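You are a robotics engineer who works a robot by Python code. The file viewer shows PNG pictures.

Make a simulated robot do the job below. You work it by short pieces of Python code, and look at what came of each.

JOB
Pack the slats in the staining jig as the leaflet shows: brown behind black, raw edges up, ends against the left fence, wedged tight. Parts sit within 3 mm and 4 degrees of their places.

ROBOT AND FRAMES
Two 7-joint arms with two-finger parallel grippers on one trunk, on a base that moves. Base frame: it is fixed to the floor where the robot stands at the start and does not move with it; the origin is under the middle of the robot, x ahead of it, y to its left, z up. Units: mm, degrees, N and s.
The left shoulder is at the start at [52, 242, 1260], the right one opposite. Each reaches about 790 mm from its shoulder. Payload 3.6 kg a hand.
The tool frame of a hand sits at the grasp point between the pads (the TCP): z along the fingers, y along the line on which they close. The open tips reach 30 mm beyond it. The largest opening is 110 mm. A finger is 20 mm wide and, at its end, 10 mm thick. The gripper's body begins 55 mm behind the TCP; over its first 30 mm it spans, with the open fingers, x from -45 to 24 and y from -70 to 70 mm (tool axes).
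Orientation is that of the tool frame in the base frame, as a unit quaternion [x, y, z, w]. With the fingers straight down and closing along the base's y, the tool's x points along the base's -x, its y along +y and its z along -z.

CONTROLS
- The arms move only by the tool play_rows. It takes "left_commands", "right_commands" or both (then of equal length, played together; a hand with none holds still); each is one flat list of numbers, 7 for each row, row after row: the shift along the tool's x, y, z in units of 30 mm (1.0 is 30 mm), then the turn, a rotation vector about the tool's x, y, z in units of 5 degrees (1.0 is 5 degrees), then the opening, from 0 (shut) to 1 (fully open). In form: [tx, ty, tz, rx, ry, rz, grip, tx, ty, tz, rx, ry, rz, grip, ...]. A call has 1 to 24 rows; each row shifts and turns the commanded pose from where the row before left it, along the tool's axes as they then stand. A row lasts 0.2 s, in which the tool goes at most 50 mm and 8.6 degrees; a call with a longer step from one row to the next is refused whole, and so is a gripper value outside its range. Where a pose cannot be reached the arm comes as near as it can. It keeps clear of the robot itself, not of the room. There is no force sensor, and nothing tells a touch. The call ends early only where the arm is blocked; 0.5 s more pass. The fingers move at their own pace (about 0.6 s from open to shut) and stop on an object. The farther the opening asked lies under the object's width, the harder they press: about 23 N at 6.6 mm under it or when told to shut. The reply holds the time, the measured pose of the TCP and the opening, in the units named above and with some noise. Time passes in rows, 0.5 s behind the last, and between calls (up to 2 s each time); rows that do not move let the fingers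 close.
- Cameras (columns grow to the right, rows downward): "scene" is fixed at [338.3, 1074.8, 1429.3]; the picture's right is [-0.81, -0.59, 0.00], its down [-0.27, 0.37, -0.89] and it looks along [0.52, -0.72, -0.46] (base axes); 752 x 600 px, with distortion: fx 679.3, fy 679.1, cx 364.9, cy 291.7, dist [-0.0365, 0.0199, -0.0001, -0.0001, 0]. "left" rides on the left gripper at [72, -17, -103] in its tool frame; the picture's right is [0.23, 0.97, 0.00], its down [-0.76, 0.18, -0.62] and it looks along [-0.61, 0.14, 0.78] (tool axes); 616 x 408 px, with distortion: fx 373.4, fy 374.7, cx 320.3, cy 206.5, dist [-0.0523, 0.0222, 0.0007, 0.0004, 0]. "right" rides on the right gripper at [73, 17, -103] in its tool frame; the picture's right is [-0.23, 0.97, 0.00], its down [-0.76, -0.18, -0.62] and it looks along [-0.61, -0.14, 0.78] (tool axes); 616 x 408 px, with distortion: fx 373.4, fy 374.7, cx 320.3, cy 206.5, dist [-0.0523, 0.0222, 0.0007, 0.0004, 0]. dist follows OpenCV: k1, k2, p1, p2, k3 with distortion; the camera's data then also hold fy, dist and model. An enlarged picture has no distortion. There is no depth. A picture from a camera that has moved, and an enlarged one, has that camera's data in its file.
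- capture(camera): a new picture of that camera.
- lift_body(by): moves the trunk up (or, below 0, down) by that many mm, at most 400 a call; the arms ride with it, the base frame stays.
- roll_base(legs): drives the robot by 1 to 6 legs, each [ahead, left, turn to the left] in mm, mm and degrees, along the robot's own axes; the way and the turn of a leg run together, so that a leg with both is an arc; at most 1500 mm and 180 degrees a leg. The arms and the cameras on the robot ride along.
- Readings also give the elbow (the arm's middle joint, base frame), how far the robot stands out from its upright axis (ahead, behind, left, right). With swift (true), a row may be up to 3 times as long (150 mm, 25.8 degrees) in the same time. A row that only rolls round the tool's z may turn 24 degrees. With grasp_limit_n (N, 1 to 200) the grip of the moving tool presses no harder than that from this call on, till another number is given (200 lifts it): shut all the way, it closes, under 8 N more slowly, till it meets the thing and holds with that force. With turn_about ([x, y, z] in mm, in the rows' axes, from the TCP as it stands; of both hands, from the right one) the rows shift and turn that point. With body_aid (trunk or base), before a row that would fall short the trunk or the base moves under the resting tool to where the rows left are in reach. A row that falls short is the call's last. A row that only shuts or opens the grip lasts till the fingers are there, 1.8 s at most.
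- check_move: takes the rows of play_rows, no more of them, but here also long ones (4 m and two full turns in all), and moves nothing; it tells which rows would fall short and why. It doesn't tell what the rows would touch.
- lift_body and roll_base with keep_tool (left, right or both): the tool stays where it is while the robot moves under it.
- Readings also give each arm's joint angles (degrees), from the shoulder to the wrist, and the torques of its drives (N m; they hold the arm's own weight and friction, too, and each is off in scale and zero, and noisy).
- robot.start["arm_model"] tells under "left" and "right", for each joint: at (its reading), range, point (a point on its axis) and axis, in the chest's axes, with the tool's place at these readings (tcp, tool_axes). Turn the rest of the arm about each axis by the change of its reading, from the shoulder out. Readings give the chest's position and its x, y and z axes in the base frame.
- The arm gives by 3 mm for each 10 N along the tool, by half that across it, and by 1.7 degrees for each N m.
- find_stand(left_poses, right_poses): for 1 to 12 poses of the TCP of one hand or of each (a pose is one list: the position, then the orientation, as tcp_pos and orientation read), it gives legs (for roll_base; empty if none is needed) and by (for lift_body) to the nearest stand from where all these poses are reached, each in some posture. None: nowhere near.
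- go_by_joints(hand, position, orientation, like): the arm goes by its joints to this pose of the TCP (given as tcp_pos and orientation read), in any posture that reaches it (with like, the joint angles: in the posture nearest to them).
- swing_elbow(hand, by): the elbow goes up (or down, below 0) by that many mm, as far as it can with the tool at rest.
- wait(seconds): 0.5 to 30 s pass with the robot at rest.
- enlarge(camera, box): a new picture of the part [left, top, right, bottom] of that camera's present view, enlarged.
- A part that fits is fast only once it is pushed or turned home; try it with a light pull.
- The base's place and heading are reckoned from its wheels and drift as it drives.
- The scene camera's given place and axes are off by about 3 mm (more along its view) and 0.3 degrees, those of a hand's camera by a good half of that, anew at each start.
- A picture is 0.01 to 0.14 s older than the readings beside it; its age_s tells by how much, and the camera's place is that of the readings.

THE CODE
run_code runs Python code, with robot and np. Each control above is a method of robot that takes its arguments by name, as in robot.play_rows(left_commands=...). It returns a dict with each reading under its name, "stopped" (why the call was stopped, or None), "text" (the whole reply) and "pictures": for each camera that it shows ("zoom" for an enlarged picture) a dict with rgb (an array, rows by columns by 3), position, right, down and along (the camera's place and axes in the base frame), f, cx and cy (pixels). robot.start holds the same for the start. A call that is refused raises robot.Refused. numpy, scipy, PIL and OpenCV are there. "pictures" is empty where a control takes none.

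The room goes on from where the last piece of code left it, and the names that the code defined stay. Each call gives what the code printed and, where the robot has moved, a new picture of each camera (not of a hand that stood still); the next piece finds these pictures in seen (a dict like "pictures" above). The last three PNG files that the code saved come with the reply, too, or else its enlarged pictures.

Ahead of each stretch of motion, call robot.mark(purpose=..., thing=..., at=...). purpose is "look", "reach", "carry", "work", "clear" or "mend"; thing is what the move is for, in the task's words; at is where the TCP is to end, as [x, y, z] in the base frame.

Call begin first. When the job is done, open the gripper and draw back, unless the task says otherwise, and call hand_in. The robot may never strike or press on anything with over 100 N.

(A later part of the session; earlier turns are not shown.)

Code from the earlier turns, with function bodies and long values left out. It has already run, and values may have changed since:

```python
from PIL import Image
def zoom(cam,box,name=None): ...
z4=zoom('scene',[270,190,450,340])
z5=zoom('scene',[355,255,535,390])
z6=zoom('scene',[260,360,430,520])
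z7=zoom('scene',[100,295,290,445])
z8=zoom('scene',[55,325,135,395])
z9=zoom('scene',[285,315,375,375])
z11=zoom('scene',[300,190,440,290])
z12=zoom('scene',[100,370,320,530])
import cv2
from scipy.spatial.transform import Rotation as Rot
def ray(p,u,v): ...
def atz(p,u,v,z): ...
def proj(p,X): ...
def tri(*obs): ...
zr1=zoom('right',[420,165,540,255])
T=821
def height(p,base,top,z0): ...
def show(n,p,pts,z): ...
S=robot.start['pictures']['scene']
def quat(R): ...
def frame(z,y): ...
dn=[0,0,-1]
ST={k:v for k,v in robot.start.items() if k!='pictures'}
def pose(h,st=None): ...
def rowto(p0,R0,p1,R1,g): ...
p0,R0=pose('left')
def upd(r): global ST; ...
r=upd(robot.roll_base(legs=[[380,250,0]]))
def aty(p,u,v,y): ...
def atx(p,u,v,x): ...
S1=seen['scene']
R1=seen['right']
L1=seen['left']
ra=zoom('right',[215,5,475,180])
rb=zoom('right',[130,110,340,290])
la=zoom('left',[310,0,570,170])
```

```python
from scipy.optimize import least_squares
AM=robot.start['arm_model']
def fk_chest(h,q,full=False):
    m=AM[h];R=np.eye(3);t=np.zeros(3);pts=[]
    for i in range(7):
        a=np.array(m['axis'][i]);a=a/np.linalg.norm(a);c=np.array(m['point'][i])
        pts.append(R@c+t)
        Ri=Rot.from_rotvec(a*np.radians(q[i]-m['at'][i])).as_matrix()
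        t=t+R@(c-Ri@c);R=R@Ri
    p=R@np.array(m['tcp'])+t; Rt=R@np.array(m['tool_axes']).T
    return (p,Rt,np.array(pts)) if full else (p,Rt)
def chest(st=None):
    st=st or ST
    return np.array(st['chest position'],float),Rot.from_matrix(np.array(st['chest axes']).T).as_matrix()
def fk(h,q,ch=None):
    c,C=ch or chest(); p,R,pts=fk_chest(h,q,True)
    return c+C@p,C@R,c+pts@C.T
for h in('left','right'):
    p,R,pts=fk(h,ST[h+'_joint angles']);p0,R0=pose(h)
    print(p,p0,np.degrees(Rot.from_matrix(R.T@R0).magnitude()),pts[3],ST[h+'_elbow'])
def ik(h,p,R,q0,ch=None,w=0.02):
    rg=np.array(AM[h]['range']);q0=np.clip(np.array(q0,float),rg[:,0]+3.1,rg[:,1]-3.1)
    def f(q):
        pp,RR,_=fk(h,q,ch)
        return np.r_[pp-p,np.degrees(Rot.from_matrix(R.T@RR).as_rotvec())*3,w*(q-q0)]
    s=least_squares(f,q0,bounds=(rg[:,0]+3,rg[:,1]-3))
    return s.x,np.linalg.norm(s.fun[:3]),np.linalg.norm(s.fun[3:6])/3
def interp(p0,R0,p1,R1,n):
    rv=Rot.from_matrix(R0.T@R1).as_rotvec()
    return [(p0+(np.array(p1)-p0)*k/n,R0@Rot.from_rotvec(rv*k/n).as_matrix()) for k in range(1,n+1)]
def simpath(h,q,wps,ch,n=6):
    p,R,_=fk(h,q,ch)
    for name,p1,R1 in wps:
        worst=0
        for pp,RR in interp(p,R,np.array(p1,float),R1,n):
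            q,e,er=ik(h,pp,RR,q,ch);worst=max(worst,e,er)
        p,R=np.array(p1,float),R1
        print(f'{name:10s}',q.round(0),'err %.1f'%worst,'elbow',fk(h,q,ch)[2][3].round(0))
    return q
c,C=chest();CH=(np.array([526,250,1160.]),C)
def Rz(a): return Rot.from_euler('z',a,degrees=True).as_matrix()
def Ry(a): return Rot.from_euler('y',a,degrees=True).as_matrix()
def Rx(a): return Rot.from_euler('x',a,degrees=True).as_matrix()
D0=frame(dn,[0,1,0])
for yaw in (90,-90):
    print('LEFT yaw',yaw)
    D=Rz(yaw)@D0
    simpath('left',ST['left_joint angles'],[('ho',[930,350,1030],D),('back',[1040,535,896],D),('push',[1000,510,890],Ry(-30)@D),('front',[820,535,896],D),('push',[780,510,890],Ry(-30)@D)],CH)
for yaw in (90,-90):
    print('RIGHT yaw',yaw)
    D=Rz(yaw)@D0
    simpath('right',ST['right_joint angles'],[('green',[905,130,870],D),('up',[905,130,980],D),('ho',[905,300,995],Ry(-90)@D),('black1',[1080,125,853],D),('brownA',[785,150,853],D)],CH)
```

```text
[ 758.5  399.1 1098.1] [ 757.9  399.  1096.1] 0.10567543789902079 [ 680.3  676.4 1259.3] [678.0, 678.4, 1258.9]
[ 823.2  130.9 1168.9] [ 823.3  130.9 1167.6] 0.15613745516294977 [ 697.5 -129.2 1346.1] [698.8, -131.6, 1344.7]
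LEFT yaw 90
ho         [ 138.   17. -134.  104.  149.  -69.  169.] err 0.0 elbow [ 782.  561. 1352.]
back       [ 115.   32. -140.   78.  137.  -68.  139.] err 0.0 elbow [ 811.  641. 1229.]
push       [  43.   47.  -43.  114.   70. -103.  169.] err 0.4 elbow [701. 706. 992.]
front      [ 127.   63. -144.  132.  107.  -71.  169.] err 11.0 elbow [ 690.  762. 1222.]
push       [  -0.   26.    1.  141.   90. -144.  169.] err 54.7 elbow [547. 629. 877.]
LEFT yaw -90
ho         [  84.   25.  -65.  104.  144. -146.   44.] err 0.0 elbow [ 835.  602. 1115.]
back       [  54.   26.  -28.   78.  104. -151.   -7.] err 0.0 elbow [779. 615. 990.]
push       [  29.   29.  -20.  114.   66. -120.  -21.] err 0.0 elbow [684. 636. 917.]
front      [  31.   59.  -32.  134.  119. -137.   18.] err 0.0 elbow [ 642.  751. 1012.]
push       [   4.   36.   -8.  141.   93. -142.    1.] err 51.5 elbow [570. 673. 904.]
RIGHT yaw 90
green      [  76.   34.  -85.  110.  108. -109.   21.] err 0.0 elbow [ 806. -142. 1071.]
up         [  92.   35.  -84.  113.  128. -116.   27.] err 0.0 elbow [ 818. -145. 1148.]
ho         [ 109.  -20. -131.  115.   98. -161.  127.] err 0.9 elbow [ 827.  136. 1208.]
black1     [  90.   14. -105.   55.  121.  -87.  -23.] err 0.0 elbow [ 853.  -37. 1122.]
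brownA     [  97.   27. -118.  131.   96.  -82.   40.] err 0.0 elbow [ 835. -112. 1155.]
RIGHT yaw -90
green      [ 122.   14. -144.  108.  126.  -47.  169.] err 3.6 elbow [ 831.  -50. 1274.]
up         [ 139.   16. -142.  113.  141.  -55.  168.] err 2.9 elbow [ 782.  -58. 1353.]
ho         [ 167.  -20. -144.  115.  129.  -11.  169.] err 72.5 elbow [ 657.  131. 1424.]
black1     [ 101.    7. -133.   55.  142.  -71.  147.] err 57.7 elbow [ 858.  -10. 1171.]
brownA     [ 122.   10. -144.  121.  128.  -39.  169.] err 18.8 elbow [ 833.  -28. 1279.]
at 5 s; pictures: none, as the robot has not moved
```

```python
f1=zoom('right',[440,80,616,240]); f2=zoom('right',[40,140,220,310]); f3=zoom('scene',[425,10,545,135])
def totool(p,h,st=None):
    P,R=pose(h,st); q=dict(p)
    q['position']=R.T@(p['position']-P)
    for k in('right','down','along'): q[k]=R.T@p[k]
    return q
t1=totool(f1,'right');print(t1['position'])
```

```text
[  72.1   16.8 -102.6]
at 5 s; pictures: 037_zoom.png, 038_zoom.png, 039_zoom.png
```

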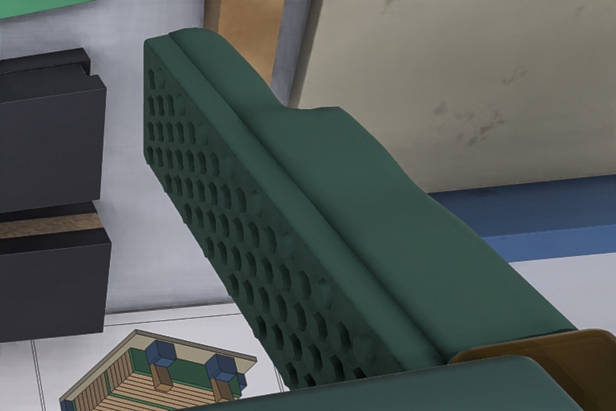

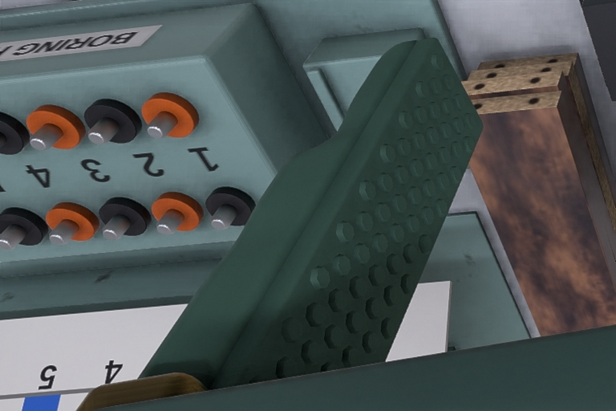

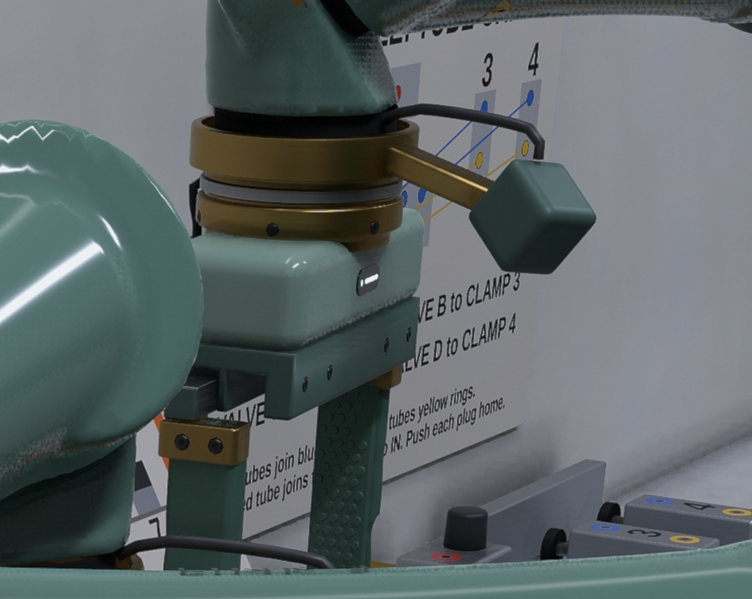

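```python
print('pad corners on y=55',[aty(t1,u,v,55) for u,v in [(145,41),(144,157),(290,388),(405,368)]])
t2=totool(f2,'right')
print('pad corners on y=-55',[aty(t2,u,v,-55) for u,v in [(436,40),(483,126),(386,362),(245,380)]])
for x in (10,):
    print(x,[atx(t1,u,v,x) for u,v in [(145,41),(168,35),(185,28),(213,32),(245,62),(285,106),(340,107),(365,128),(420,190),(500,255),(577,329)]])
    print(x,[atx(t2,u,v,x) for u,v in [(436,40),(415,40),(388,47),(365,82),(335,137),(290,160),(255,215),(200,295),(140,378)]])
```

```text
pad corners on y=55 [array([10.9, 55. , 27.1]), array([-8.2, 55. , 27.4]), array([ -7.9,  55. , -26.1]), array([ 11.2,  55. , -44.2])]
pad corners on y=-55 [array([ 10.3, -55. ,  27.3]), array([ -8.4, -55. ,  27.5]), array([ -9.1, -55. , -25.8]), array([  9.9, -55. , -43. ])]
10 [array([10. , 55.6, 29. ]), array([10. , 58.9, 29.4]), array([10. , 61.6, 30.5]), array([10. , 64.4, 27.2]), array([10. , 64.8, 16.4]), array([10. , 64.5,  3.1]), array([10. , 69.7,  0.4]), array([10. , 69.9, -5.2]), array([ 10. ,  69. , -18.7]), array([ 10. ,  69.9, -30.9]), array([ 10. ,  69.7, -41.8])]
10 [array([ 10. , -55.4,  27.9]), array([ 10. , -59.8,  29.6]), array([ 10. , -64.8,  29.2]), array([ 10. , -64.8,  18.2]), array([ 10. , -63.7,   2.9]), array([ 10. , -69.4,  -1. ]), array([ 10. , -68.9, -13.2]), array([ 10. , -69. , -27.9]), array([ 10. , -69.5, -40.3])]
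at 5 s; pictures: none, as the robot has not moved
```

```python
def tiles(cam,nx=3,ny=2,box=None):
    x0,y0,x1,y1=box or (0,0,616,270)
    out=[]
    for j in range(ny):
        for i in range(nx):
            w=(x1-x0)/nx;h=(y1-y0)/ny
            out.append(zoom(cam,[max(0,x0+i*w-8),max(0,y0+j*h-8),min(616 if cam!='scene' else 752,x0+(i+1)*w+8),y0+(j+1)*h+8]))
    return out
V={}
V['R1']=dict(h='right',st=dict(ST),pics=tiles('right')+[R1])
V['L1']=dict(h='left',st=dict(ST),pics=tiles('left')+[L1])
robot.mark(purpose='reach',thing='green board',at=[938,131,1067])
r=upd(robot.roll_base(legs=[[115,0,0]]));print(r['robot x, y, heading'],r['stopped'])
r=upd(robot.lift_body(by=-100));print(r['text'])
Image.fromarray(np.zeros((8,8,3),np.uint8)).save('n.png')
```

```text
[488.7, 245.9, 0.1] None
t: 9.0
left_tcp_pos: [874.0, 399.3, 997.8]
left_orientation: [-0.06, 0.998, 0.001, 0.0]
left_finger_gap: 110.0
left_joint angles: [118.7, 41.8, -105.1, 127.9, 128.7, -95.7, 119.0]
left_joint torques: [11.55, 0.08, 6.55, -1.16, -0.01, -0.08, -0.04]
left_elbow: [809.2, 677.5, 1229.9]
right_tcp_pos: [936.4, 131.2, 1067.9]
right_orientation: [-0.058, 0.998, -0.001, 0.002]
right_finger_gap: 109.9
right_joint angles: [128.1, 31.8, -106.0, 108.5, 143.0, -99.2, 95.6]
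right_joint torques: [13.37, -1.49, 6.41, -1.99, -0.08, 0.09, -0.05]
right_elbow: [820.2, -132.4, 1286.4]
trunk travel left (down, up): [-275.0, 488.0]
robot x, y, heading: [488.4, 245.9, 0.1]
stands out: [500.0, 302.0, 497.0, 449.0]
chest position: [550.9, 249.7, 1161.6]
chest axes: [[0.9854, 0.0005, -0.1704], [-0.0005, 1.0, -0.0001], [0.1704, 0.0002, 0.9854]]
at 9 s; pictures: scene, right, left, n.png
```

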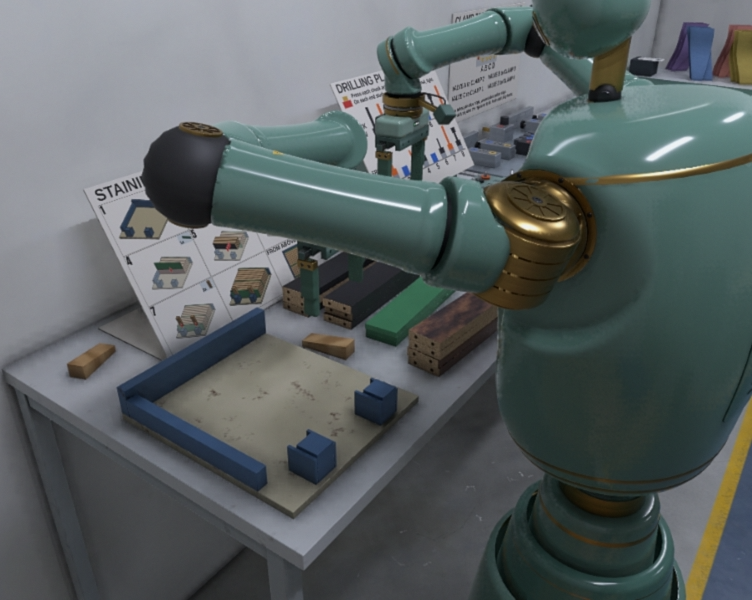

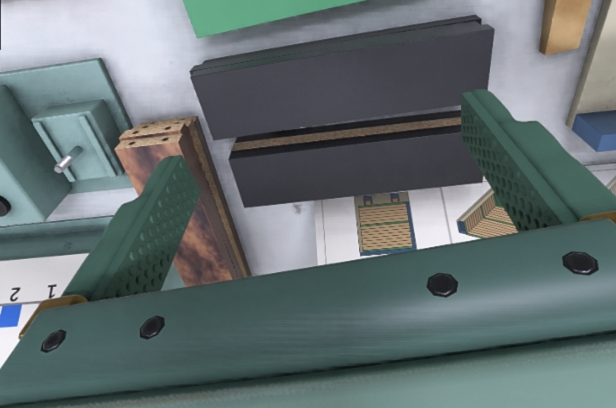

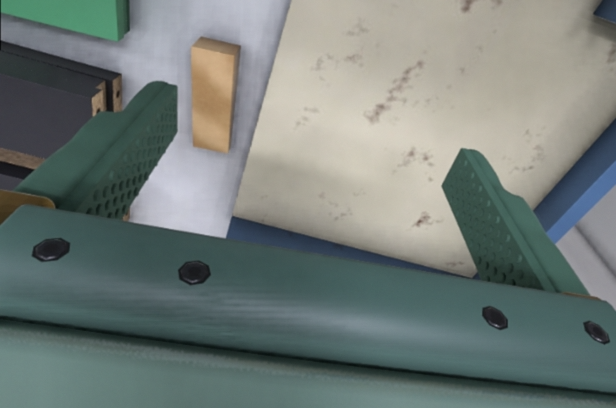

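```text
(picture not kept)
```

```python
from PIL import ImageDraw
print(aty(seen['scene'],498,380,250),aty(seen['scene'],470,598,250))
V['R2']=dict(h='right',st=dict(ST),pics=tiles('right')+[seen['right']])
V['L2']=dict(h='left',st=dict(ST),pics=tiles('left')+[seen['left']])
SO={'Afl':(z5,224,329),'Anl':(z5,355,385),'Anr':(z5,686,150),'Afr':(z5,567,109),
'Gfl':(z5,41,303),'Gnl':(z5,171,344),'Gnr':(z5,426,104),'Gfr':(z5,310,77),
'K1fl':(z4,66,386),'K1nl':(z4,169,419),'K1nr':(z4,473,234),'K1fr':(z4,379,207),
'K2fl':(z4,228,430),'K2nl':(z4,340,465),'K2nr':(z4,620,266),'K2fr':(z4,517,239),
'Bfl':(z11,74,160),'Bnl':(z11,574,298),'Bnr':(z11,656,248),'Bfr':(z11,164,119),
'Wnl':(z9,507,317),'Wnr':(z9,580,249),'Wfl':(z9,141,264),'Wfr':(z9,218,198),
'Jnl':(z6,183,571),'Jnr':(z6,650,134),'Jfr':(z7,659,153),'Ffr':(z7,651,62),'Lni':(z12,568,349),'Lno':(z12,535,377)}
ZZ={'A':61.5,'G':26,'K':46,'B':61.5,'Wn':24.8,'Wf':11.4,'J':10,'F':55,'L':39}
P0={n:atz(*SO[n],T+(ZZ.get(n[:2]) or ZZ[n[0]])) for n in SO}
def bestpic(pics,X,m=12):
    for p in pics:
        u,v=proj(p,X)[0];H,W=p['rgb'].shape[:2]
        if m<u<W-m and m<v<H-m: return p,u,v
    return None
def mosaic(items,name,half=30,sc=2.5,cols=5,gain=None):
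    S_=int(2*half*sc);rows=(len(items)+cols-1)//cols
    im=Image.new('RGB',(cols*S_,rows*S_));meta=[]
    for i,(lab,p,u,v) in enumerate(items):
        M=np.array([[1/sc,0,u-half],[0,1/sc,v-half]])
        a=cv2.warpAffine(p['rgb'],M,(S_,S_),flags=cv2.INTER_CUBIC|cv2.WARP_INVERSE_MAP)
        a=(255*(a/255.)**0.6).astype(np.uint8)
        ox,oy=(i%cols)*S_,(i//cols)*S_
        im.paste(Image.fromarray(a),(ox,oy));d=ImageDraw.Draw(im)
        d.text((ox+2,oy+2),lab,fill=(255,255,0));d.rectangle([ox,oy,ox+S_,oy+S_],outline=(0,0,0))
        d.ellipse([ox+S_/2-1,oy+S_/2-1,ox+S_/2+1,oy+S_/2+1],fill=(255,0,0))
        meta.append((lab,p,u-half-ox/sc,v-half-oy/sc,sc))
    im.save(name);return meta
def items(vn,names,off=np.zeros(3)):
    out=[]
    for n in names:
        b=bestpic(V[vn]['pics'],P0[n]+off)
        if b: out.append((vn+':'+n,)+b)
    return out
for n,(u,v) in {'Gnl':(562,37),'Gfl':(559,168),'Gnr':(42,148),'Gfr':(81,261)}.items(): print(n,atz(ra,u,v,T+26)-P0[n])
off=np.array([3,3,0])
m1=mosaic(items('R1',['Gfl','Gnl','Gnr','Gfr','K1fl','K1nl','K1nr','K1fr','K2fl','K2nl','K2nr','K2fr','Bnl','Wnl','Wnr'],off),'a.png')
m2=mosaic(items('R2',['Gfr','K1fl','K1nr','K1fr','K2nl','K2nr','K2fr','Bnl','Bnr','Wfl','Wfr','Jfr','Ffr'],off),'b.png')
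m3=mosaic(items('L1',['Anl','Afl','Gnl','Wnl','Wnr','Wfl','Wfr','Jnl','Jfr','Lni','Lno'],off)+items('L2',['Gfl','K2nl','Wnl','Wnr','Wfl','Wfr','Jfr'],off),'c.png')
```

```text
[683.2 250.  820.9] [689.8 250.  311.6]
Gnl [-14.4   6.    0. ]
Gfl [-15.7   6.9   0. ]
Gnr [-16.6  11.3   0. ]
Gfr [-15.9   9.6   0. ]
at 9 s; pictures: a.png, b.png, c.png
```

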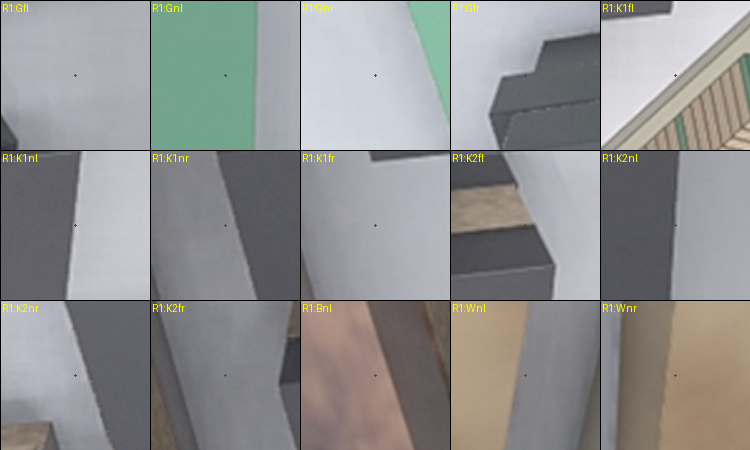

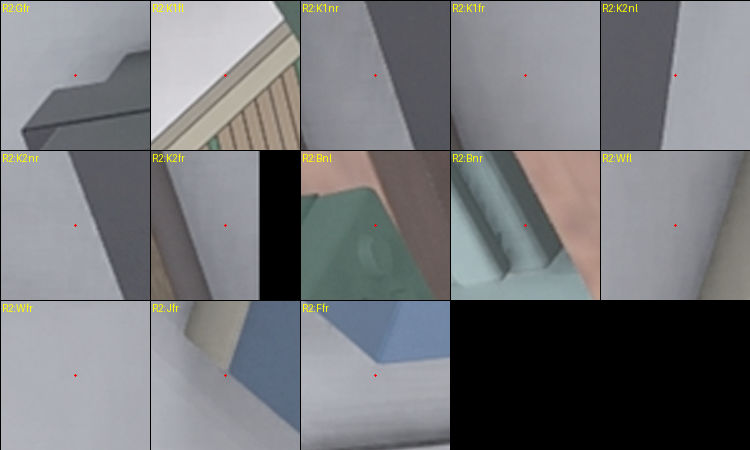

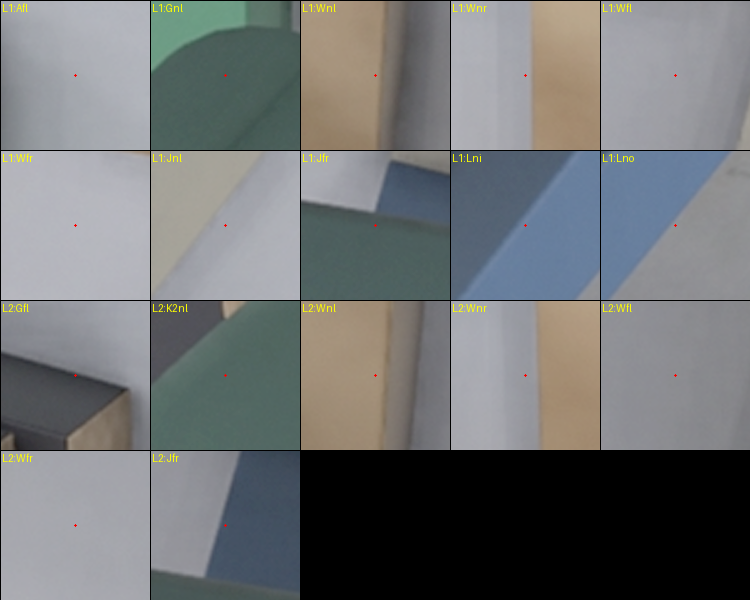

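```python
off=np.array([-17,8,0])
m1=mosaic(items('R1',['Gfl','Gnl','Gnr','Gfr','K1fl','K1nl','K1nr','K1fr','K2fl','K2nl','K2nr','K2fr','Bnl','Wnl','Wnr'],off),'a.png')
off=np.array([-20,8,0])
m2=mosaic(items('R2',['Gfr','K1fl','K1nr','K1fr','K2nl','K2nr','K2fr','Bnl','Bnr','Wfl','Wfr','Jfr','Ffr'],off),'b.png')
m3=mosaic(items('L1',['Anl','Afl','Gnl','Wnl','Wnr','Wfl','Wfr','Jnl','Jfr','Lni','Lno'],np.array([-17,8,0]))+items('L2',['Gfl','K2nl','Wnl','Wnr','Wfl','Wfr','Jfr'],off),'c.png')
```

```text
at 9 s; pictures: a.png, b.png, c.png
```

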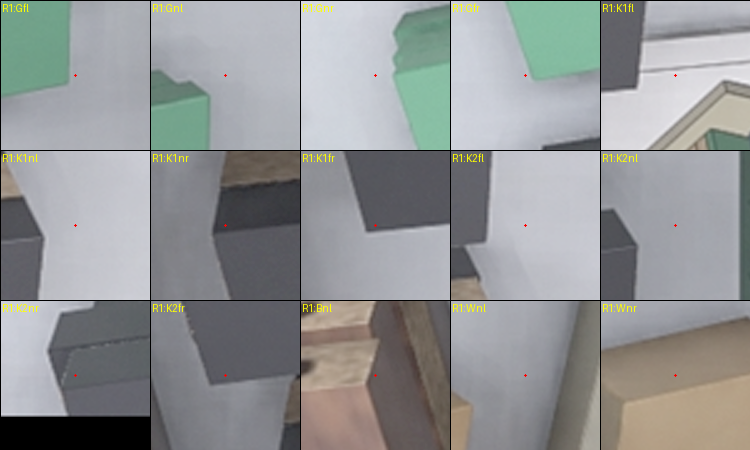

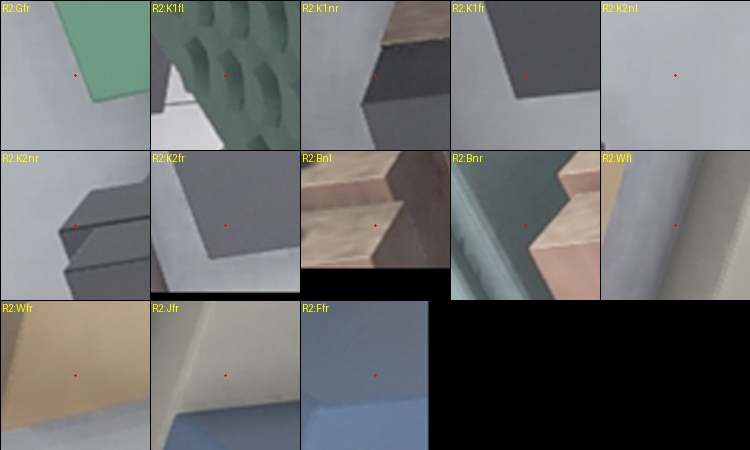

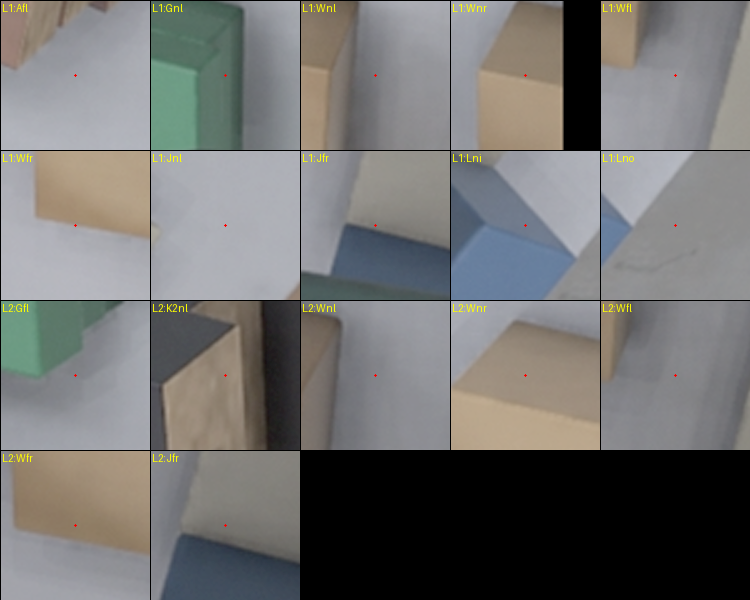

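```python
OBS=[]  # (view, point, pic, u, v)
def addm(meta,picks):
    for lab,p,u0,v0,sc in meta:
        if lab in picks:
            vn,n=lab.split(':');x,y=picks[lab];OBS.append((vn,n,p,u0+x/sc,v0+y/sc))
addm(m1,{'R1:'+k:v for k,v in dict(Gfl=(69,83),Gnl=(209,96),Gnr=(393,73),Gfr=(534,80),K1fl=(638,88),K1nl=(43,237),K1nr=(213,234),K1fr=(367,232),K2fl=(486,242),K2nl=(637,245),K2nr=(63,387),K2fr=(210,384),Bnl=(367,385),Wnl=(471,404),Wnr=(623,403)).items()})
addm(m2,{'R2:'+k:v for k,v in dict(Gfr=(94,102),K1nr=(362,104),K1fr=(517,99),K2nr=(65,271),K2fr=(210,259),Bnl=(372,259),Bnr=(529,248),Wfr=(4,430),Jfr=(176,414)).items()})
addm(m3,{'L1:'+k:v for k,v in dict(Afl=(15,69),Gnl=(196,70),Wnl=(330,69),Wnr=(479,71),Wfl=(636,68),Wfr=(36,217),Jfr=(346,224),Lni=(487,226),Lno=(633,229)).items()})
addm(m3,{'L2:'+k:v for k,v in dict(Gfl=(41,377),K2nl=(163,384),Wnr=(452,386),Wfl=(611,379),Wfr=(15,527),Jfr=(181,533)).items()})
OBS.append(('L1','Jnl',la,583,217));OBS.append(('R0','Anr',zr1,244,274))
for n,(p,u,v) in SO.items(): OBS.append(('S',n,p,u,v))
V['R0']=dict(h='right',st={k:v for k,v in robot.start.items() if k!='pictures'})
STAND={'R0':0,'S':0,'R1':1,'L1':1}
def adj(p,dt,dr):
    q=dict(p);Rm=Rot.from_rotvec(np.radians(dr)).as_matrix();q['position']=p['position']+dt
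    for k in('right','down','along'): q[k]=Rm@p[k]
    return q
def drift(p,d):
    Rm=Rz(d[2]);c=np.array([900,300,0.]);q=dict(p);q['position']=Rm@(p['position']-c)+c+np.array([d[0],d[1],0])
    for k in('right','down','along'): q[k]=Rm@p[k]
    return q
def handcam(p,h,st,m):
    Rt=pose(h,st)[1];return adj(p,Rt@m[:3],Rt@m[3:])
GRP=lambda n: n[:2] if n[0] in 'KW' else n[0]
def BA(verbose=True):
    global CAL,PT
    names=sorted({o[1] for o in OBS});views=sorted({o[0] for o in OBS}-{'S'});grps=sorted({GRP(n) for n in names})
    def un(x):
        d=dict(S=x[:6],right=x[6:12],left=x[12:18],d0=x[18:21],d1=x[21:24]);i=24
        for v in views: d[v]=x[i:i+6];i+=6
        gz=dict(zip(grps,x[i:i+len(grps)]));i+=len(grps)
        return d,{n:np.r_[x[i+2*k:i+2*k+2],gz[GRP(n)]] for k,n in enumerate(names)}
    def cam(vn,p,d):
        if vn=='S': return drift(adj(p,d['S'][:3],d['S'][3:]),d['d0'])
        q=handcam(p,V[vn]['h'],V[vn]['st'],d[V[vn]['h']]);q=adj(q,d[vn][:3],d[vn][3:])
        return drift(q,d['d%d'%STAND[vn]]) if vn in STAND else q
    def f(x):
        d,P=un(x);r=[]
        for vn,n,p,u,v in OBS:
            r+=list((proj(cam(vn,p,d),P[n])[0]-[u,v])/(p['f']*(0.0005 if vn=='S' else 0.0009)))
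        r+=list(d['S']/[3,3,3,.3,.3,.3])+list(d['right']/[1.7,1.7,1.7,.17,.17,.17])+list(d['left']/[1.7,1.7,1.7,.17,.17,.17])
        r+=list((d['d0']-d['d1'])/[10,10,.5])+list(d['d1']/[4,4,.2])
        for v in views: r+=list(d[v]/[.5,.5,.5,.1,.1,.1])
        return np.array(r)
    x0=np.r_[np.zeros(24+6*len(views)),[np.mean([P0[n][2] for n in names if GRP(n)==g]) for g in grps],np.concatenate([P0[n][:2] for n in names])]
    s=least_squares(f,x0,loss='soft_l1');CAL,PT=un(s.x)
    cov=np.linalg.inv(s.jac.T@s.jac);sd=np.sqrt(np.diag(cov))
    if verbose:
        r=s.fun[:2*len(OBS)].reshape(-1,2);print('rms',np.sqrt((r**2).mean()).round(2),[(o[0],o[1],e.round(1)) for o,e in zip(OBS,r) if np.abs(e).max()>2])
        with np.printoptions(precision=2): print({k:v for k,v in CAL.items()})
        i=24+6*len(views);print({g:(round(s.x[i+k],1),round(sd[i+k],1)) for k,g in enumerate(grps)})
BA()
for n in PT: print(n,PT[n],end='; ')
```

```text
rms 0.38 []
{'S': array([-1.28, -1.41,  1.13,  0.23,  0.14, -0.26]), 'right': array([ 0.92,  0.35,  0.12, -0.1 ,  0.05,  0.03]), 'left': array([-1.77,  0.01,  0.22, -0.1 ,  0.09, -0.07]), 'd0': array([-6.18,  0.61,  0.25]), 'd1': array([-0.71, -0.29, -0.  ]), 'L1': array([ 0.02,  0.01,  0.1 ,  0.02,  0.01, -0.  ]), 'L2': array([ 0.09,  0.  , -0.12,  0.01,  0.02,  0.02]), 'R0': array([ 0.02,  0.04,  0.04,  0.01, -0.01,  0.01]), 'R1': array([-0.02, -0.02,  0.18,  0.02, -0.  , -0.01]), 'R2': array([-0.08,  0.  , -0.23, -0.01,  0.04, -0.01])}
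{'A': (np.float64(881.1), np.float64(2.0)), 'B': (np.float64(881.5), np.float64(2.2)), 'F': (np.float64(1126.3), np.float64(20646974.7)), 'G': (np.float64(849.3), np.float64(2.1)), 'J': (np.float64(830.9), np.float64(2.0)), 'K1': (np.float64(865.8), np.float64(2.0)), 'K2': (np.float64(865.7), np.float64(2.0)), 'L': (np.float64(861.9), np.float64(1.9)), 'Wf': (np.float64(831.2), np.float64(2.0)), 'Wn': (np.float64(844.6), np.float64(2.1))}
Afl [809.2 292.9 881.1]; Afr [789.4  49.4 881.1]; Anl [749.6 297.9 881.1]; Anr [731.2  54.7 881.1]; Bfl [1248.2   -0.9  881.5]; Bfr [1247.9  -59.9  881.5]; Bnl [1004.2   -2.3  881.5]; Bnr [1004.   -62.   881.5]; Ffr [ 720.   688.6 1126.3]; Gfl [908.2 273.9 849.3]; Gfr [929.6  30.2 849.3]; Gnl [848.7 268.5 849.3]; Gnr [870.1  24.8 849.3]; Jfr [1043.2  373.8  830.9]; Jnl [737.1 651.  830.9]; Jnr [739.9 371.6 830.9]; K1fl [1090.4  277.4  865.8]; K1fr [1095.2   32.6  865.8]; K1nl [1030.9  275.7  865.8]; K1nr [1035.8   31.6  865.8]; K2fl [1003.9  267.5  865.7]; K2fr [1014.3   23.2  865.7]; K2nl [944.5 264.9 865.7]; K2nr [954.8  20.9 865.7]; Lni [793.6 635.2 861.9]; Lno [793.6 652.2 861.9]; Wfl [977.4 356.8 831.2]; Wfr [981.2 328.3 831.2]; Wnl [893.5 346.4 844.6]; Wnr [897.  318.3 844.6];
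at 9 s; pictures: none, as the robot has not moved
```

```python
def SC(p): return drift(adj(p,CAL['S'][:3],CAL['S'][3:]),CAL['d0'])
def HC(p,h,st=None): return handcam(p,h,st,CAL[h])
def crop(p,box,sc,gam=0.7):
    x0,y0,x1,y1=box;M=np.array([[1/sc,0,x0],[0,1/sc,y0]])
    a=cv2.warpAffine(p['rgb'],M,(int((x1-x0)*sc),int((y1-y0)*sc)),flags=cv2.INTER_CUBIC|cv2.WARP_INVERSE_MAP)
    q=dict(p);q['rgb']=(255*(a/255.)**gam).astype(np.uint8);q['f']=p['f']*sc;q['cx']=(p['cx']-x0)*sc;q['cy']=(p['cy']-y0)*sc
    if 'fy' in p:q['fy']=p['fy']*sc
    return q
def save(p,n): Image.fromarray(p['rgb']).save(n)
e1=SC(crop(z5,(30,290,370,540),2.4));save(e1,'a.png')
e2=SC(crop(z4,(55,375,355,570),2.6,0.55));save(e2,'b.png')
e3=HC(zoom('right',[100,95,230,175]),'right');save(e3,'c.png')
```

```text
at 9 s; pictures: a.png, b.png, c.png
```

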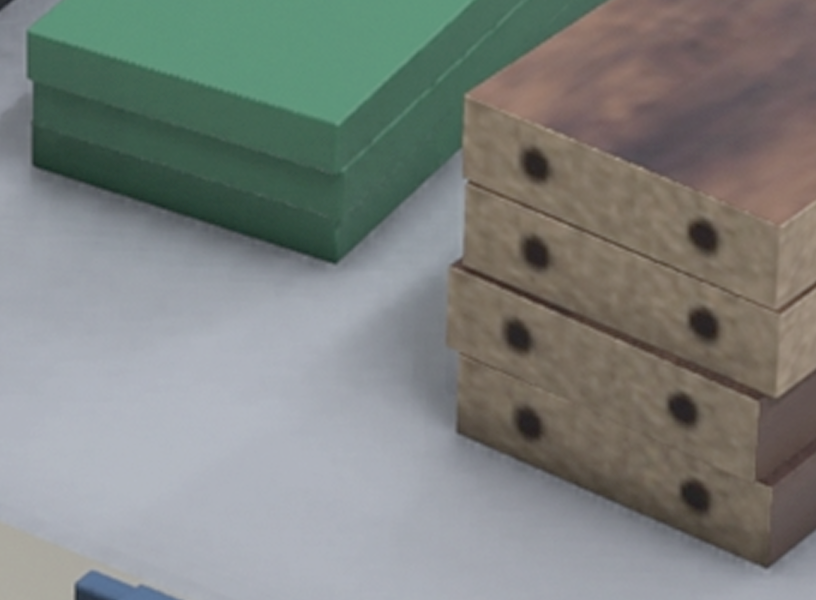

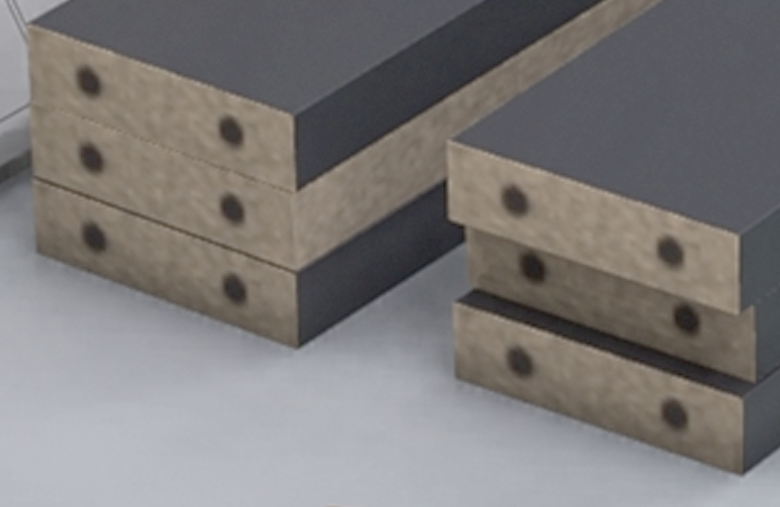

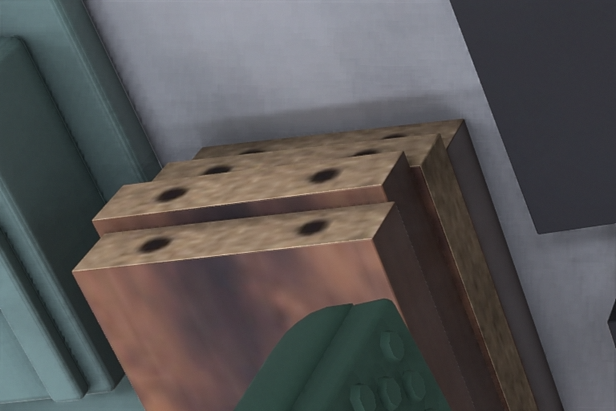

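```python
def thick(p,top,bot,zt):
    B=atz(p,*top,zt);o,d=ray(p,*bot);s=((B-o)[:2]@d[:2])/(d[:2]@d[:2]);return round(zt-(o+s*d)[2],2)
print('green',thick(e1,(337,124),(338,174),849.3),thick(e1,(28,32),(28,79),849.3),thick(e1,(336,218),(336,263),830))
print('A',thick(e1,(778,226),(777,308),881.1),thick(e1,(465,97),(463,178),881.1),thick(e1,(777,312),(775,396),866),thick(e1,(759,401),(757,482),851),thick(e1,(771,486),(768,567),835.5))
print('K',thick(e2,(294,114),(296,191),865.8),thick(e2,(294,114),(299,348),865.8),thick(e2,(739,234),(739,312),865.8),thick(e2,(742,397),(742,475),835))
print('B',thick(e3,(372,240),(393,202),881.5),thick(e3,(383,185),(404,151),866))
t=15.2;T=820.2
for n,p,pts in [('A',e1,[((778,226),(465,97)),((777,312),(466,181)),((759,401),(450,265)),((771,486),(459,352))]),
 ('K1',e2,[((294,114),(28,26)),((296,191),(31,101)),((298,270),(34,178))]),('K2',e2,[((739,234),(448,142)),((754,305),(466,212)),((742,397),(454,303))]),
 ('B',e3,[((372,240),(73,272)),((383,185),(92,220)),((420,166),(140,195)),((446,150),(180,178))])]:
    for i,(a,b) in enumerate(pts):
        z=T+t*(len(pts)-i);print(n,i+1,atz(p,*a,z),atz(p,*b,z))
for i,(a,b) in enumerate([((337,124),(28,32)),((344,172),(33,78)),((336,218),(32,121))]):
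    z=T+9.2*(3-i);print('G',i+1,atz(e1,*a,z),atz(e1,*b,z))
print('B bottom',atz(e3,464,119,T),atz(e3,205,147,T),'plate edge',[atz(e3,u,v,T+8) for u,v in[(85,0),(157,170)]],[atz(e3,u,v,T) for u,v in[(88,0),(163,168)]])
```

```text
green 9.63 9.21 8.82
A 14.69 14.87 15.26 14.9 15.12
K 14.94 45.93 14.81 15.17
B 14.85 14.68
A 1 [750.2 297.4 881. ] [809.2 293.4 881. ]
A 2 [749.5 297.3 865.8] [808.5 293.3 865.8]
A 3 [750.3 299.8 850.6] [809.8 295.1 850.6]
A 4 [747.8 298.9 835.4] [807.2 295.6 835.4]
K1 1 [1031.6  275.4  865.8] [1090.3  277.7  865.8]
K1 2 [1032.1  275.2  850.6] [1091.1  277.4  850.6]
K1 3 [1032.   275.8  835.4] [1091.1  277.8  835.4]
K2 1 [945.  264.4 865.8] [1004.1  267.8  865.8]
K2 2 [944.9 260.6 850.6] [1003.9  263.9  850.6]
K2 3 [944.  265.3 835.4] [1003.   268.9  835.4]
B 1 [1004.8   -2.7  881. ] [1004.9  -62.3  881. ]
B 2 [1000.9   -3.8  865.8] [1001.7  -63.7  865.8]
B 3 [1004.7   -2.   850.6] [1004.4  -61.4  850.6]
B 4 [1008.5   -2.   835.4] [1008.4  -60.7  835.4]
G 1 [850.7 266.  847.8] [909.5 271.8 847.8]
G 2 [849.5 265.3 838.6] [908.9 271.1 838.6]
G 3 [850.6 265.7 829.4] [909.7 270.3 829.4]
B bottom [1008.6   -2.1  820.2] [1008.5  -61.1  820.2] plate edge [array([971.1, -67.4, 828.2]), array([1009.1,  -69.2,  828.2])] [array([973.7, -71.7, 820.2]), array([1012.3,  -72.5,  820.2])]
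at 9 s; pictures: none, as the robot has not moved
```

```python
e4=HC(zoom('right',[0,130,250,300]),'right');save(e4,'a.png')
rb_=drift(HC(rb,'right',V['R1']['st']),CAL['d1']); la_=drift(HC(la,'left',V['L1']['st']),CAL['d1'])
print('foot',[atz(rb_,u,v,T+8) for u,v in[(228,270),(283,388)]],'plate',[atz(rb_,u,v,T+10) for u,v in[(175,31),(218,140)]])
za=SC(zoom('scene',[300,40,520,280]))
print('board corner',tri((rb_,202,336),(SC(S),385,210)))
z6_=SC(z6);z7_=SC(z7);z12_=SC(z12)
for n,a,b in [('R post right cheek tip',(56,184),(474,67)),('R post left cheek tip',(146,216),(416,114)),('L post right cheek',(375,298),(238,259)),('L post left cheek',(451,325),(166,318)),
              ('R body far-right',(76,159),(493,71)),('R body far-left',(151,189),(445,111)),('L body far-right',(396,277),(252,270)),('L body far-left',(468,305),(197,320))]:
    print(n,tri((la_,*a),(z6_,*b)))
J=830.6
print('back fence foot',atz(z7_,659,153,J),atz(z7_,211,427,J),'top',atz(z7_,651,62,J+45),atz(z7_,100,384,J+45),atz(z7_,626,51,J+45),atz(z7_,67,368,J+45))
print('left fence top inner',atz(z12_,568,349,J+30),atz(z12_,133,110,J+30),'foot',atz(z12_,573,411,J))
print('leaflet',atz(z7_,271,250,T),atz(SC(z11),150,410,T))
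for n,uv,y in[('tl',(84,188),512),('tr',(271,132),65)]: print(n,aty(SC(S),*uv,y))
z8_=SC(z8)
print('wedge2',atz(z8_,272,353,T+24.6),atz(z8_,133,333,T+24.6),atz(z8_,547,172,T+11.3),atz(z8_,416,153,T+11.3))
```

```text
foot [array([1118.1,  -96.9,  828.2]), array([1244.8,  -92.8,  828.2])] plate [array([937.5, -68.9, 830.2]), array([1011.1,  -68.2,  830.2])]
board corner (array([1124.3, -100.4,  887.1]), [1.2536747724456634, 1.2536747724460975])
R post right cheek tip (array([789.1, 423. , 872. ]), [0.515615236277029, 0.5156152362769418])
R post left cheek tip (array([788.8, 460.2, 872. ]), [0.37059377955645856, 0.3705937795566076])
L post right cheek (array([787.8, 563.1, 872.5]), [0.26391985503442983, 0.2639198550344578])
L post left cheek (array([787.4, 600.2, 872.4]), [0.20269708078672444, 0.20269708078677287])
R body far-right (array([777.4, 426.1, 876.5]), [0.10854138447957702, 0.10854138447955136])
R body far-left (array([777.8, 456.7, 875.9]), [0.16479362158111296, 0.16479362158104785])
L body far-right (array([777.9, 565.8, 873.5]), [0.9246695088682213, 0.9246695088683236])
L body far-left (array([775.9, 598.2, 876.2]), [0.6522988099684592, 0.6522988099686022])
back fence foot [1043.2  372.8  830.6] [1042.5  611.7  830.6] top [1043.6  372.8  875.6] [1040.1  653.1  875.6] [1058.9  372.1  875.6] [1057.4  654.1  875.6]
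left fence top inner [794.7 634.1 860.6] [1038.2  635.4  860.6] foot [795.3 633.8 830.6]
leaflet [1132.2  511.7  820.2] [1154.1   68.6  820.2]
tl [1280.   512.  1080.2]
tr [1298.9   65.  1070.8]
wedge2 [1186.7  627.9  844.8] [1212.8  638.9  844.8] [1218.3  549.7  831.5] [1244.8  560.5  831.5]
at 9 s; pictures: a.png
```

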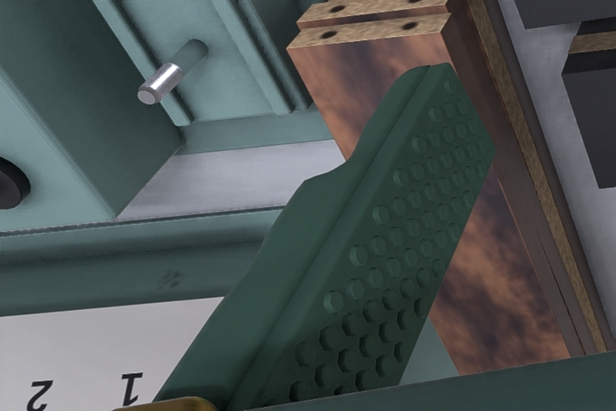

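```python
print('plate far edge',[atz(e4,u,v,T+12) for u,v in[(178,153),(335,139)]],'foot near edge',[atz(e4,u,v,T+8) for u,v in[(0,237),(280,208)]])
print('stud top',tri((e4,149,94),(SC(z11),711,170)))
print('board bottom edge',[atz(e4,u,v,887) for u,v in[(0,317),(222,297)]])
Sx=SC(S)
print('drill board top-left',aty(Sx,331,82,-98),' bottom-left',aty(Sx,385,210,-100))
print('block top',[atz(SC(z11),u,v,T+45) for u,v in[(720,295),(752,280)]])
```

```text
plate far edge [array([1077.4, -174. ,  832.2]), array([1078.1,  -95.9,  832.2])] foot near edge [array([1120.9, -299.3,  828.2]), array([1118.7, -144.9,  828.2])]
stud top (array([1008.7, -109. ,  898. ]), [0.07035041761522429, 0.07035041761535538])
board bottom edge [array([1123.1, -257.2,  887. ]), array([1122.3, -147.3,  887. ])]
drill board top-left [1269.   -98.  1149.7]  bottom-left [1125.2 -100.   887.9]
block top [array([979.5, -69.9, 865.2]), array([976.9, -90.1, 865.2])]
at 9 s; pictures: none, as the robot has not moved
```

```python
e5=HC(zoom('right',[335,185,440,262]),'right');save(e5,'a.png')
e6=SC(zoom('scene',[222,255,282,312]));save(e6,'b.png')
save(crop(la,(330,150,540,340),3),'c.png')
```

```text
at 9 s; pictures: a.png, b.png, c.png
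```

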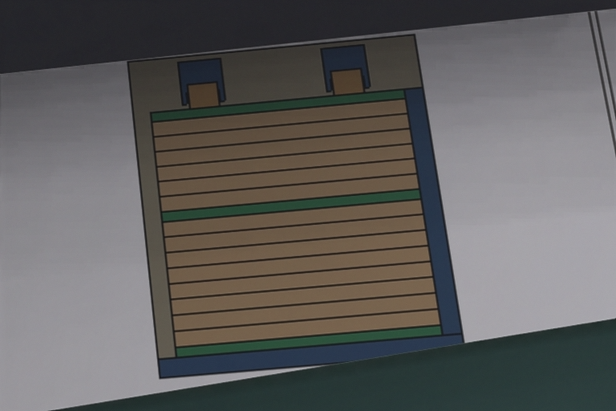

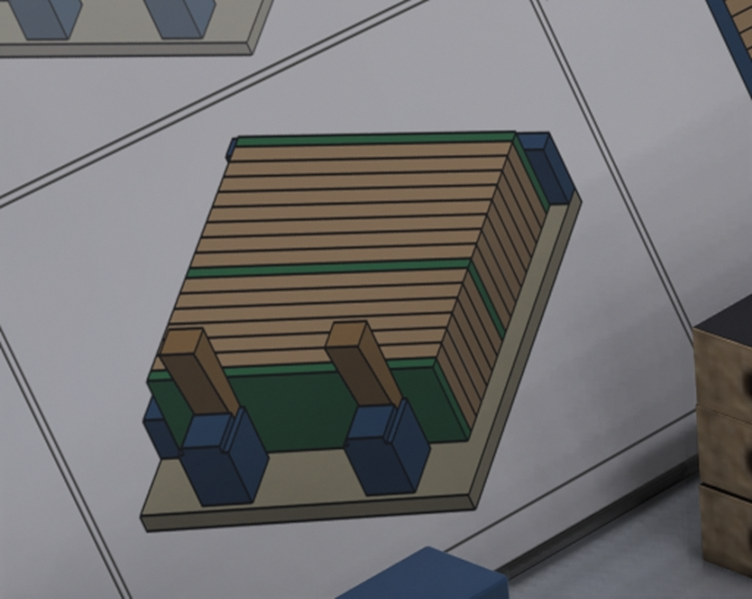

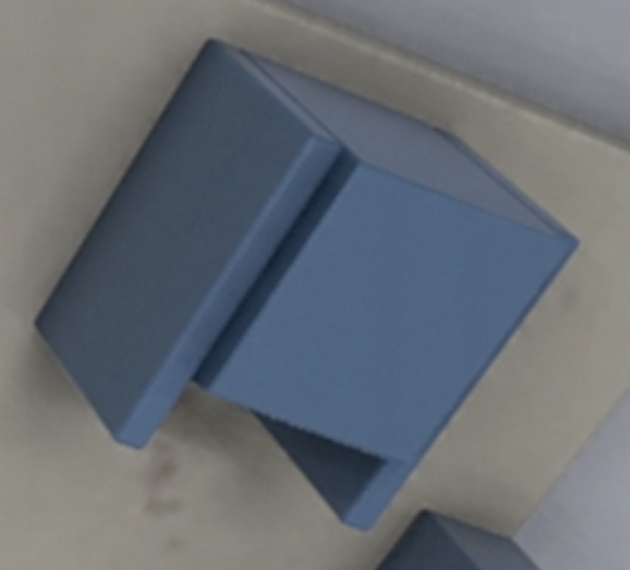

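```python
Hm=cv2.getPerspectiveTransform(np.float32([(128,62),(415,35),(464,343),(160,378)]),np.float32([(739,372),(739,652),(1059,652),(1059,372)]))
def hm(*pts): return cv2.perspectiveTransform(np.float32([pts]),Hm)[0].astype(float)
print('green1',hm((176,357),(175,347),(442,335),(441,326)))
print('green2',hm((162,222),(161,212)),'green3',hm((152,122),(151,113)))
print('post',hm((178,63),(183,105),(221,59),(225,101)),'wedge',hm((188,84),(190,108),(217,82),(219,106)))
print('post',hm((321,49),(328,91),(364,45),(370,87)),'wedge',hm((331,71),(335,95),(361,68),(364,92)))
```

```text
green1 [[1040.9  388.2]
 [1031.2  388.3]
 [1048.9  632.9]
 [1040.1  633.2]]
green2 [[907.8 388.4]
 [897.6 388.4]] green3 [[804.6 388.8]
 [795.2 388.8]]
post [[745.1 419.4]
 [790.  419.7]
 [745.2 460.9]
 [790.1 459.9]] wedge [[768.4 426.7]
 [793.9 426. ]
 [769.2 454.5]
 [794.8 453.7]]
post [[744.6 558.4]
 [790.1 559.5]
 [744.6 600.7]
 [790.2 600.5]] wedge [[769.2 565.1]
 [795.1 565.7]
 [769.1 594.5]
 [794.9 594. ]]
at 9 s; pictures: none, as the robot has not moved
```

```python
T=819.3;TS=15.5;TG=10.0;LEN=244.5;JZ=830.9
Z=np.array([0,0,1.]);X_=np.array([1.,0,0]);Y_=np.array([0,1.,0])
def unit(v): v=np.array(v,float);return v/np.linalg.norm(v)
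def mul(A,B): return (A[0]+A[1]@B[0],A[1]@B[1])
def inv(A): return (-A[1].T@A[0],A[1].T)
def ang(A,B): return np.degrees(Rot.from_matrix(A.T@B).magnitude())
GR={'left':1.0,'right':1.0}
def dense(start,wps):
    """wps: dicts p,R,g(optional),r(blend radius),v(speed 0..1 of the leg that ends here)"""
    P=[np.array(start[0],float)]+[np.array(w['p'],float) for w in wps];Rs=[start[1]]+[w['R'] for w in wps]
    G=[start[2]]
    for w in wps:G.append(w.get('g',G[-1]))
    n=len(wps)
    def at(i,s):
        return P[i]+(P[i+1]-P[i])*s, Rs[i]@Rot.from_rotvec(Rot.from_matrix(Rs[i].T@Rs[i+1]).as_rotvec()*s).as_matrix(), G[i]+(G[i+1]-G[i])*s
    def mix(a,b,s): return a[0]+(b[0]-a[0])*s, a[1]@Rot.from_rotvec(Rot.from_matrix(a[1].T@b[1]).as_rotvec()*s).as_matrix(), a[2]+(b[2]-a[2])*s
    Ls=[max(np.linalg.norm(P[i+1]-P[i]),1e-6) for i in range(n)]
    fi=[0]+[min(wps[i-1].get('r',0)/Ls[i],.5) for i in range(1,n)];fo=[min(wps[i].get('r',0)/Ls[i],.5) for i in range(n-1)]+[0]
    out=[at(0,0)+(wps[0].get('v',1),)]
    for i in range(n):
        v=wps[i].get('v',1)
        for s in np.linspace(fi[i],1-fo[i],41)[1:]: out.append(at(i,s)+(v,))
        if fo[i]>0:
            a,b,c=at(i,1-fo[i]),at(i,1),at(i+1,fi[i+1]);v2=wps[i+1].get('v',1)
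            for s in np.linspace(0,1,21)[1:]: out.append(mix(mix(a,b,s),mix(b,c,s),s)+(v+(v2-v)*s,))
    return out
def plan(h,wps,start=None,n=None):
    start=start or (pose(h)+(GR[h],));D=dense(start,wps)
    ds=np.array([max(np.linalg.norm(D[i+1][0]-D[i][0])/46,ang(D[i][1],D[i+1][1])/8.2,1e-6) for i in range(len(D)-1)])
    v=np.array([d[3] for d in D],float);v[0]=v[-1]=0.12;acc=0.55
    for i in range(len(ds)): v[i+1]=min(v[i+1],np.sqrt(v[i]**2+2*acc*ds[i]))
    for i in range(len(ds))[::-1]: v[i]=min(v[i],np.sqrt(v[i+1]**2+2*acc*ds[i]))
    tt=np.r_[0,np.cumsum(ds*2/(v[:-1]+v[1:]))];N=max(int(np.ceil(tt[-1])),n or 1);out=[]
    for t_ in np.linspace(0,tt[-1],N+1)[1:]:
        i=min(np.searchsorted(tt,t_,side='right')-1,len(ds)-1);s=(t_-tt[i])/(tt[i+1]-tt[i]);a,b=D[i],D[i+1]
        out.append((a[0]+(b[0]-a[0])*s,a[1]@Rot.from_rotvec(Rot.from_matrix(a[1].T@b[1]).as_rotvec()*s).as_matrix(),float(np.clip(a[2]+(b[2]-a[2])*s,0,1))))
    return [start]+out
def rows(seq): return [float(x) for a,b in zip(seq[:-1],seq[1:]) for x in rowto(a[0],a[1],b[0],b[1],b[2])]
def W(P,g=None,r=0,v=1,d=None):
    w=dict(p=np.array(P[0],float)+(0 if d is None else np.array(d,float)),R=P[1],r=r,v=v)
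    if g is not None:w['g']=g
    return w
def back(P,d): return (P[0]-P[1][:,2]*d,P[1])
def chk(**hs):
    n=max(len(v) for v in hs.values());kw={}
    for h,ps in hs.items():
        seq=[pose(h)+(GR[h],)]+[(w['p'],w['R'],w.get('g',.6)) for w in ps];seq+=[seq[-1]]*(n+1-len(seq));kw[h+'_commands']=rows(seq)
    return robot.check_move(**kw)['text']
def slat(c,l,w):
    l=unit(l);w=np.cross(Z,l) if np.cross(Z,l)@w>0 else -np.cross(Z,l)
    return (np.array(c,float),np.stack([np.cross(w,Z),w,Z],1))
def rgrasp(Sl,th,lo,ydir,up=1.5,tilt=0):
    l,w,n=Sl[1].T;y=w if w@ydir>0 else -w
    z=-n*np.cos(np.radians(tilt))-np.sign(lo)*l*np.sin(np.radians(tilt))
    tip=Sl[0]+l*lo+n*(-th/2+up+10*np.sin(np.radians(tilt)))
    return (tip-30*z,frame(z,y))
def lgrasp(Sl,lo,depth):
    l,w,n=Sl[1].T
    return (Sl[0]+l*lo+w*(30-depth+30),frame(-w,np.cross(-w,-l)))
HO=(np.array([900,300,975.]),Rx(45))
FIN=lambda x:(np.array([x,634.5-LEN/2,JZ+30]),np.stack([-Y_,Z,-X_],1))
G1=slat([889.15,149.35,T+2.5*TG],[21.4,-243.7,0],X_)
for wdir,lo in((X_,25),(-X_,25)):
    Sl=slat(G1[0],G1[1][:,0],wdir);Rg=rgrasp(Sl,TG,lo,-X_);Rh=mul(HO,mul(inv(Sl),Rg));Lh=lgrasp(HO,-20,22)
    Lf=mul(FIN(1038),mul(inv(HO),Lh));Lf2=mul(FIN(800),mul(inv(HO),Lh))
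    print(Rg[0],Rh[0],Lh[0],Lf[0],Lf[1].round(2).tolist())
    simpath('right',ST['right_joint angles'],[('pick',*Rg),('up',*back(Rg,70)),('ho',*Rh),('out',*back(Rh,50))],chest())
    print(chk(right=[W(back(Rg,80)),W(Rg),W(back(Rg,70)),W(Rh),W(Rh),W(back(Rh,60))],left=[W(back(Lh,60))]*4+[W(Lh,g=.4),W(Lh,g=0),W(back(Lf,80)),W(Lf),W(back(Lf,80)),W(Lf2)]))
simpath('left',ST['left_joint angles'],[('ho',*Lh),('up',*back(Lf,80)),('back',*Lf),('front',*Lf2)],chest())
```

```text
[891.3 124.4 870.8] [925.  281.3 993.7] [ 880.   326.9 1001.9] [1038.   532.2  898.9] [[0.0, 1.0, -0.0], [1.0, 0.0, 0.0], [0.0, 0.0, -1.0]]
pick       [  92.   36. -100.  119.  106.  -96.   18.] err 0.0 elbow [ 835. -154. 1115.]
up         [ 102.   37.  -98.  122.  119. -101.   21.] err 0.0 elbow [ 836. -158. 1163.]
ho         [ 77.  29. -69. 113. 105. -73. -83.] err 0.0 elbow [ 837. -120. 1056.]
out        [ 80.  35. -66. 116. 113. -76. -84.] err 0.0 elbow [ 830. -149. 1079.]
every row is in reach
[887.  174.3 870.8] [925.  281.3 993.7] [ 880.   326.9 1001.9] [1038.   532.2  898.9] [[0.0, 1.0, -0.0], [1.0, 0.0, 0.0], [0.0, 0.0, -1.0]]
pick       [  92.   27. -100.  115.  107.  -97.   24.] err 0.0 elbow [ 857. -109. 1113.]
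up         [ 102.   28.  -97.  118.  119. -101.   26.] err 0.0 elbow [ 860. -112. 1164.]
ho         [ 95.  32. -91. 113. 109. -52.  90.] err 0.0 elbow [ 849. -132. 1137.]
out        [ 99.  38. -88. 116. 117. -56.  88.] err 0.0 elbow [ 833. -163. 1155.]
every row is in reach
ho         [ 93.  55. -87. 129. 116. -56.  83.] err 0.0 elbow [ 772.  730. 1135.]
up         [  96.   47.  -82.   89.  126. -117.  -10.] err 0.0 elbow [ 803.  700. 1145.]
back       [  85.   46.  -81.   87.  114. -107.  -16.] err 0.0 elbow [ 800.  697. 1104.]
front      [  85.   75.  -91.  141.  108. -101.    8.] err 5.8 elbow [ 674.  785. 1130.]
at 9 s; pictures: scene
```

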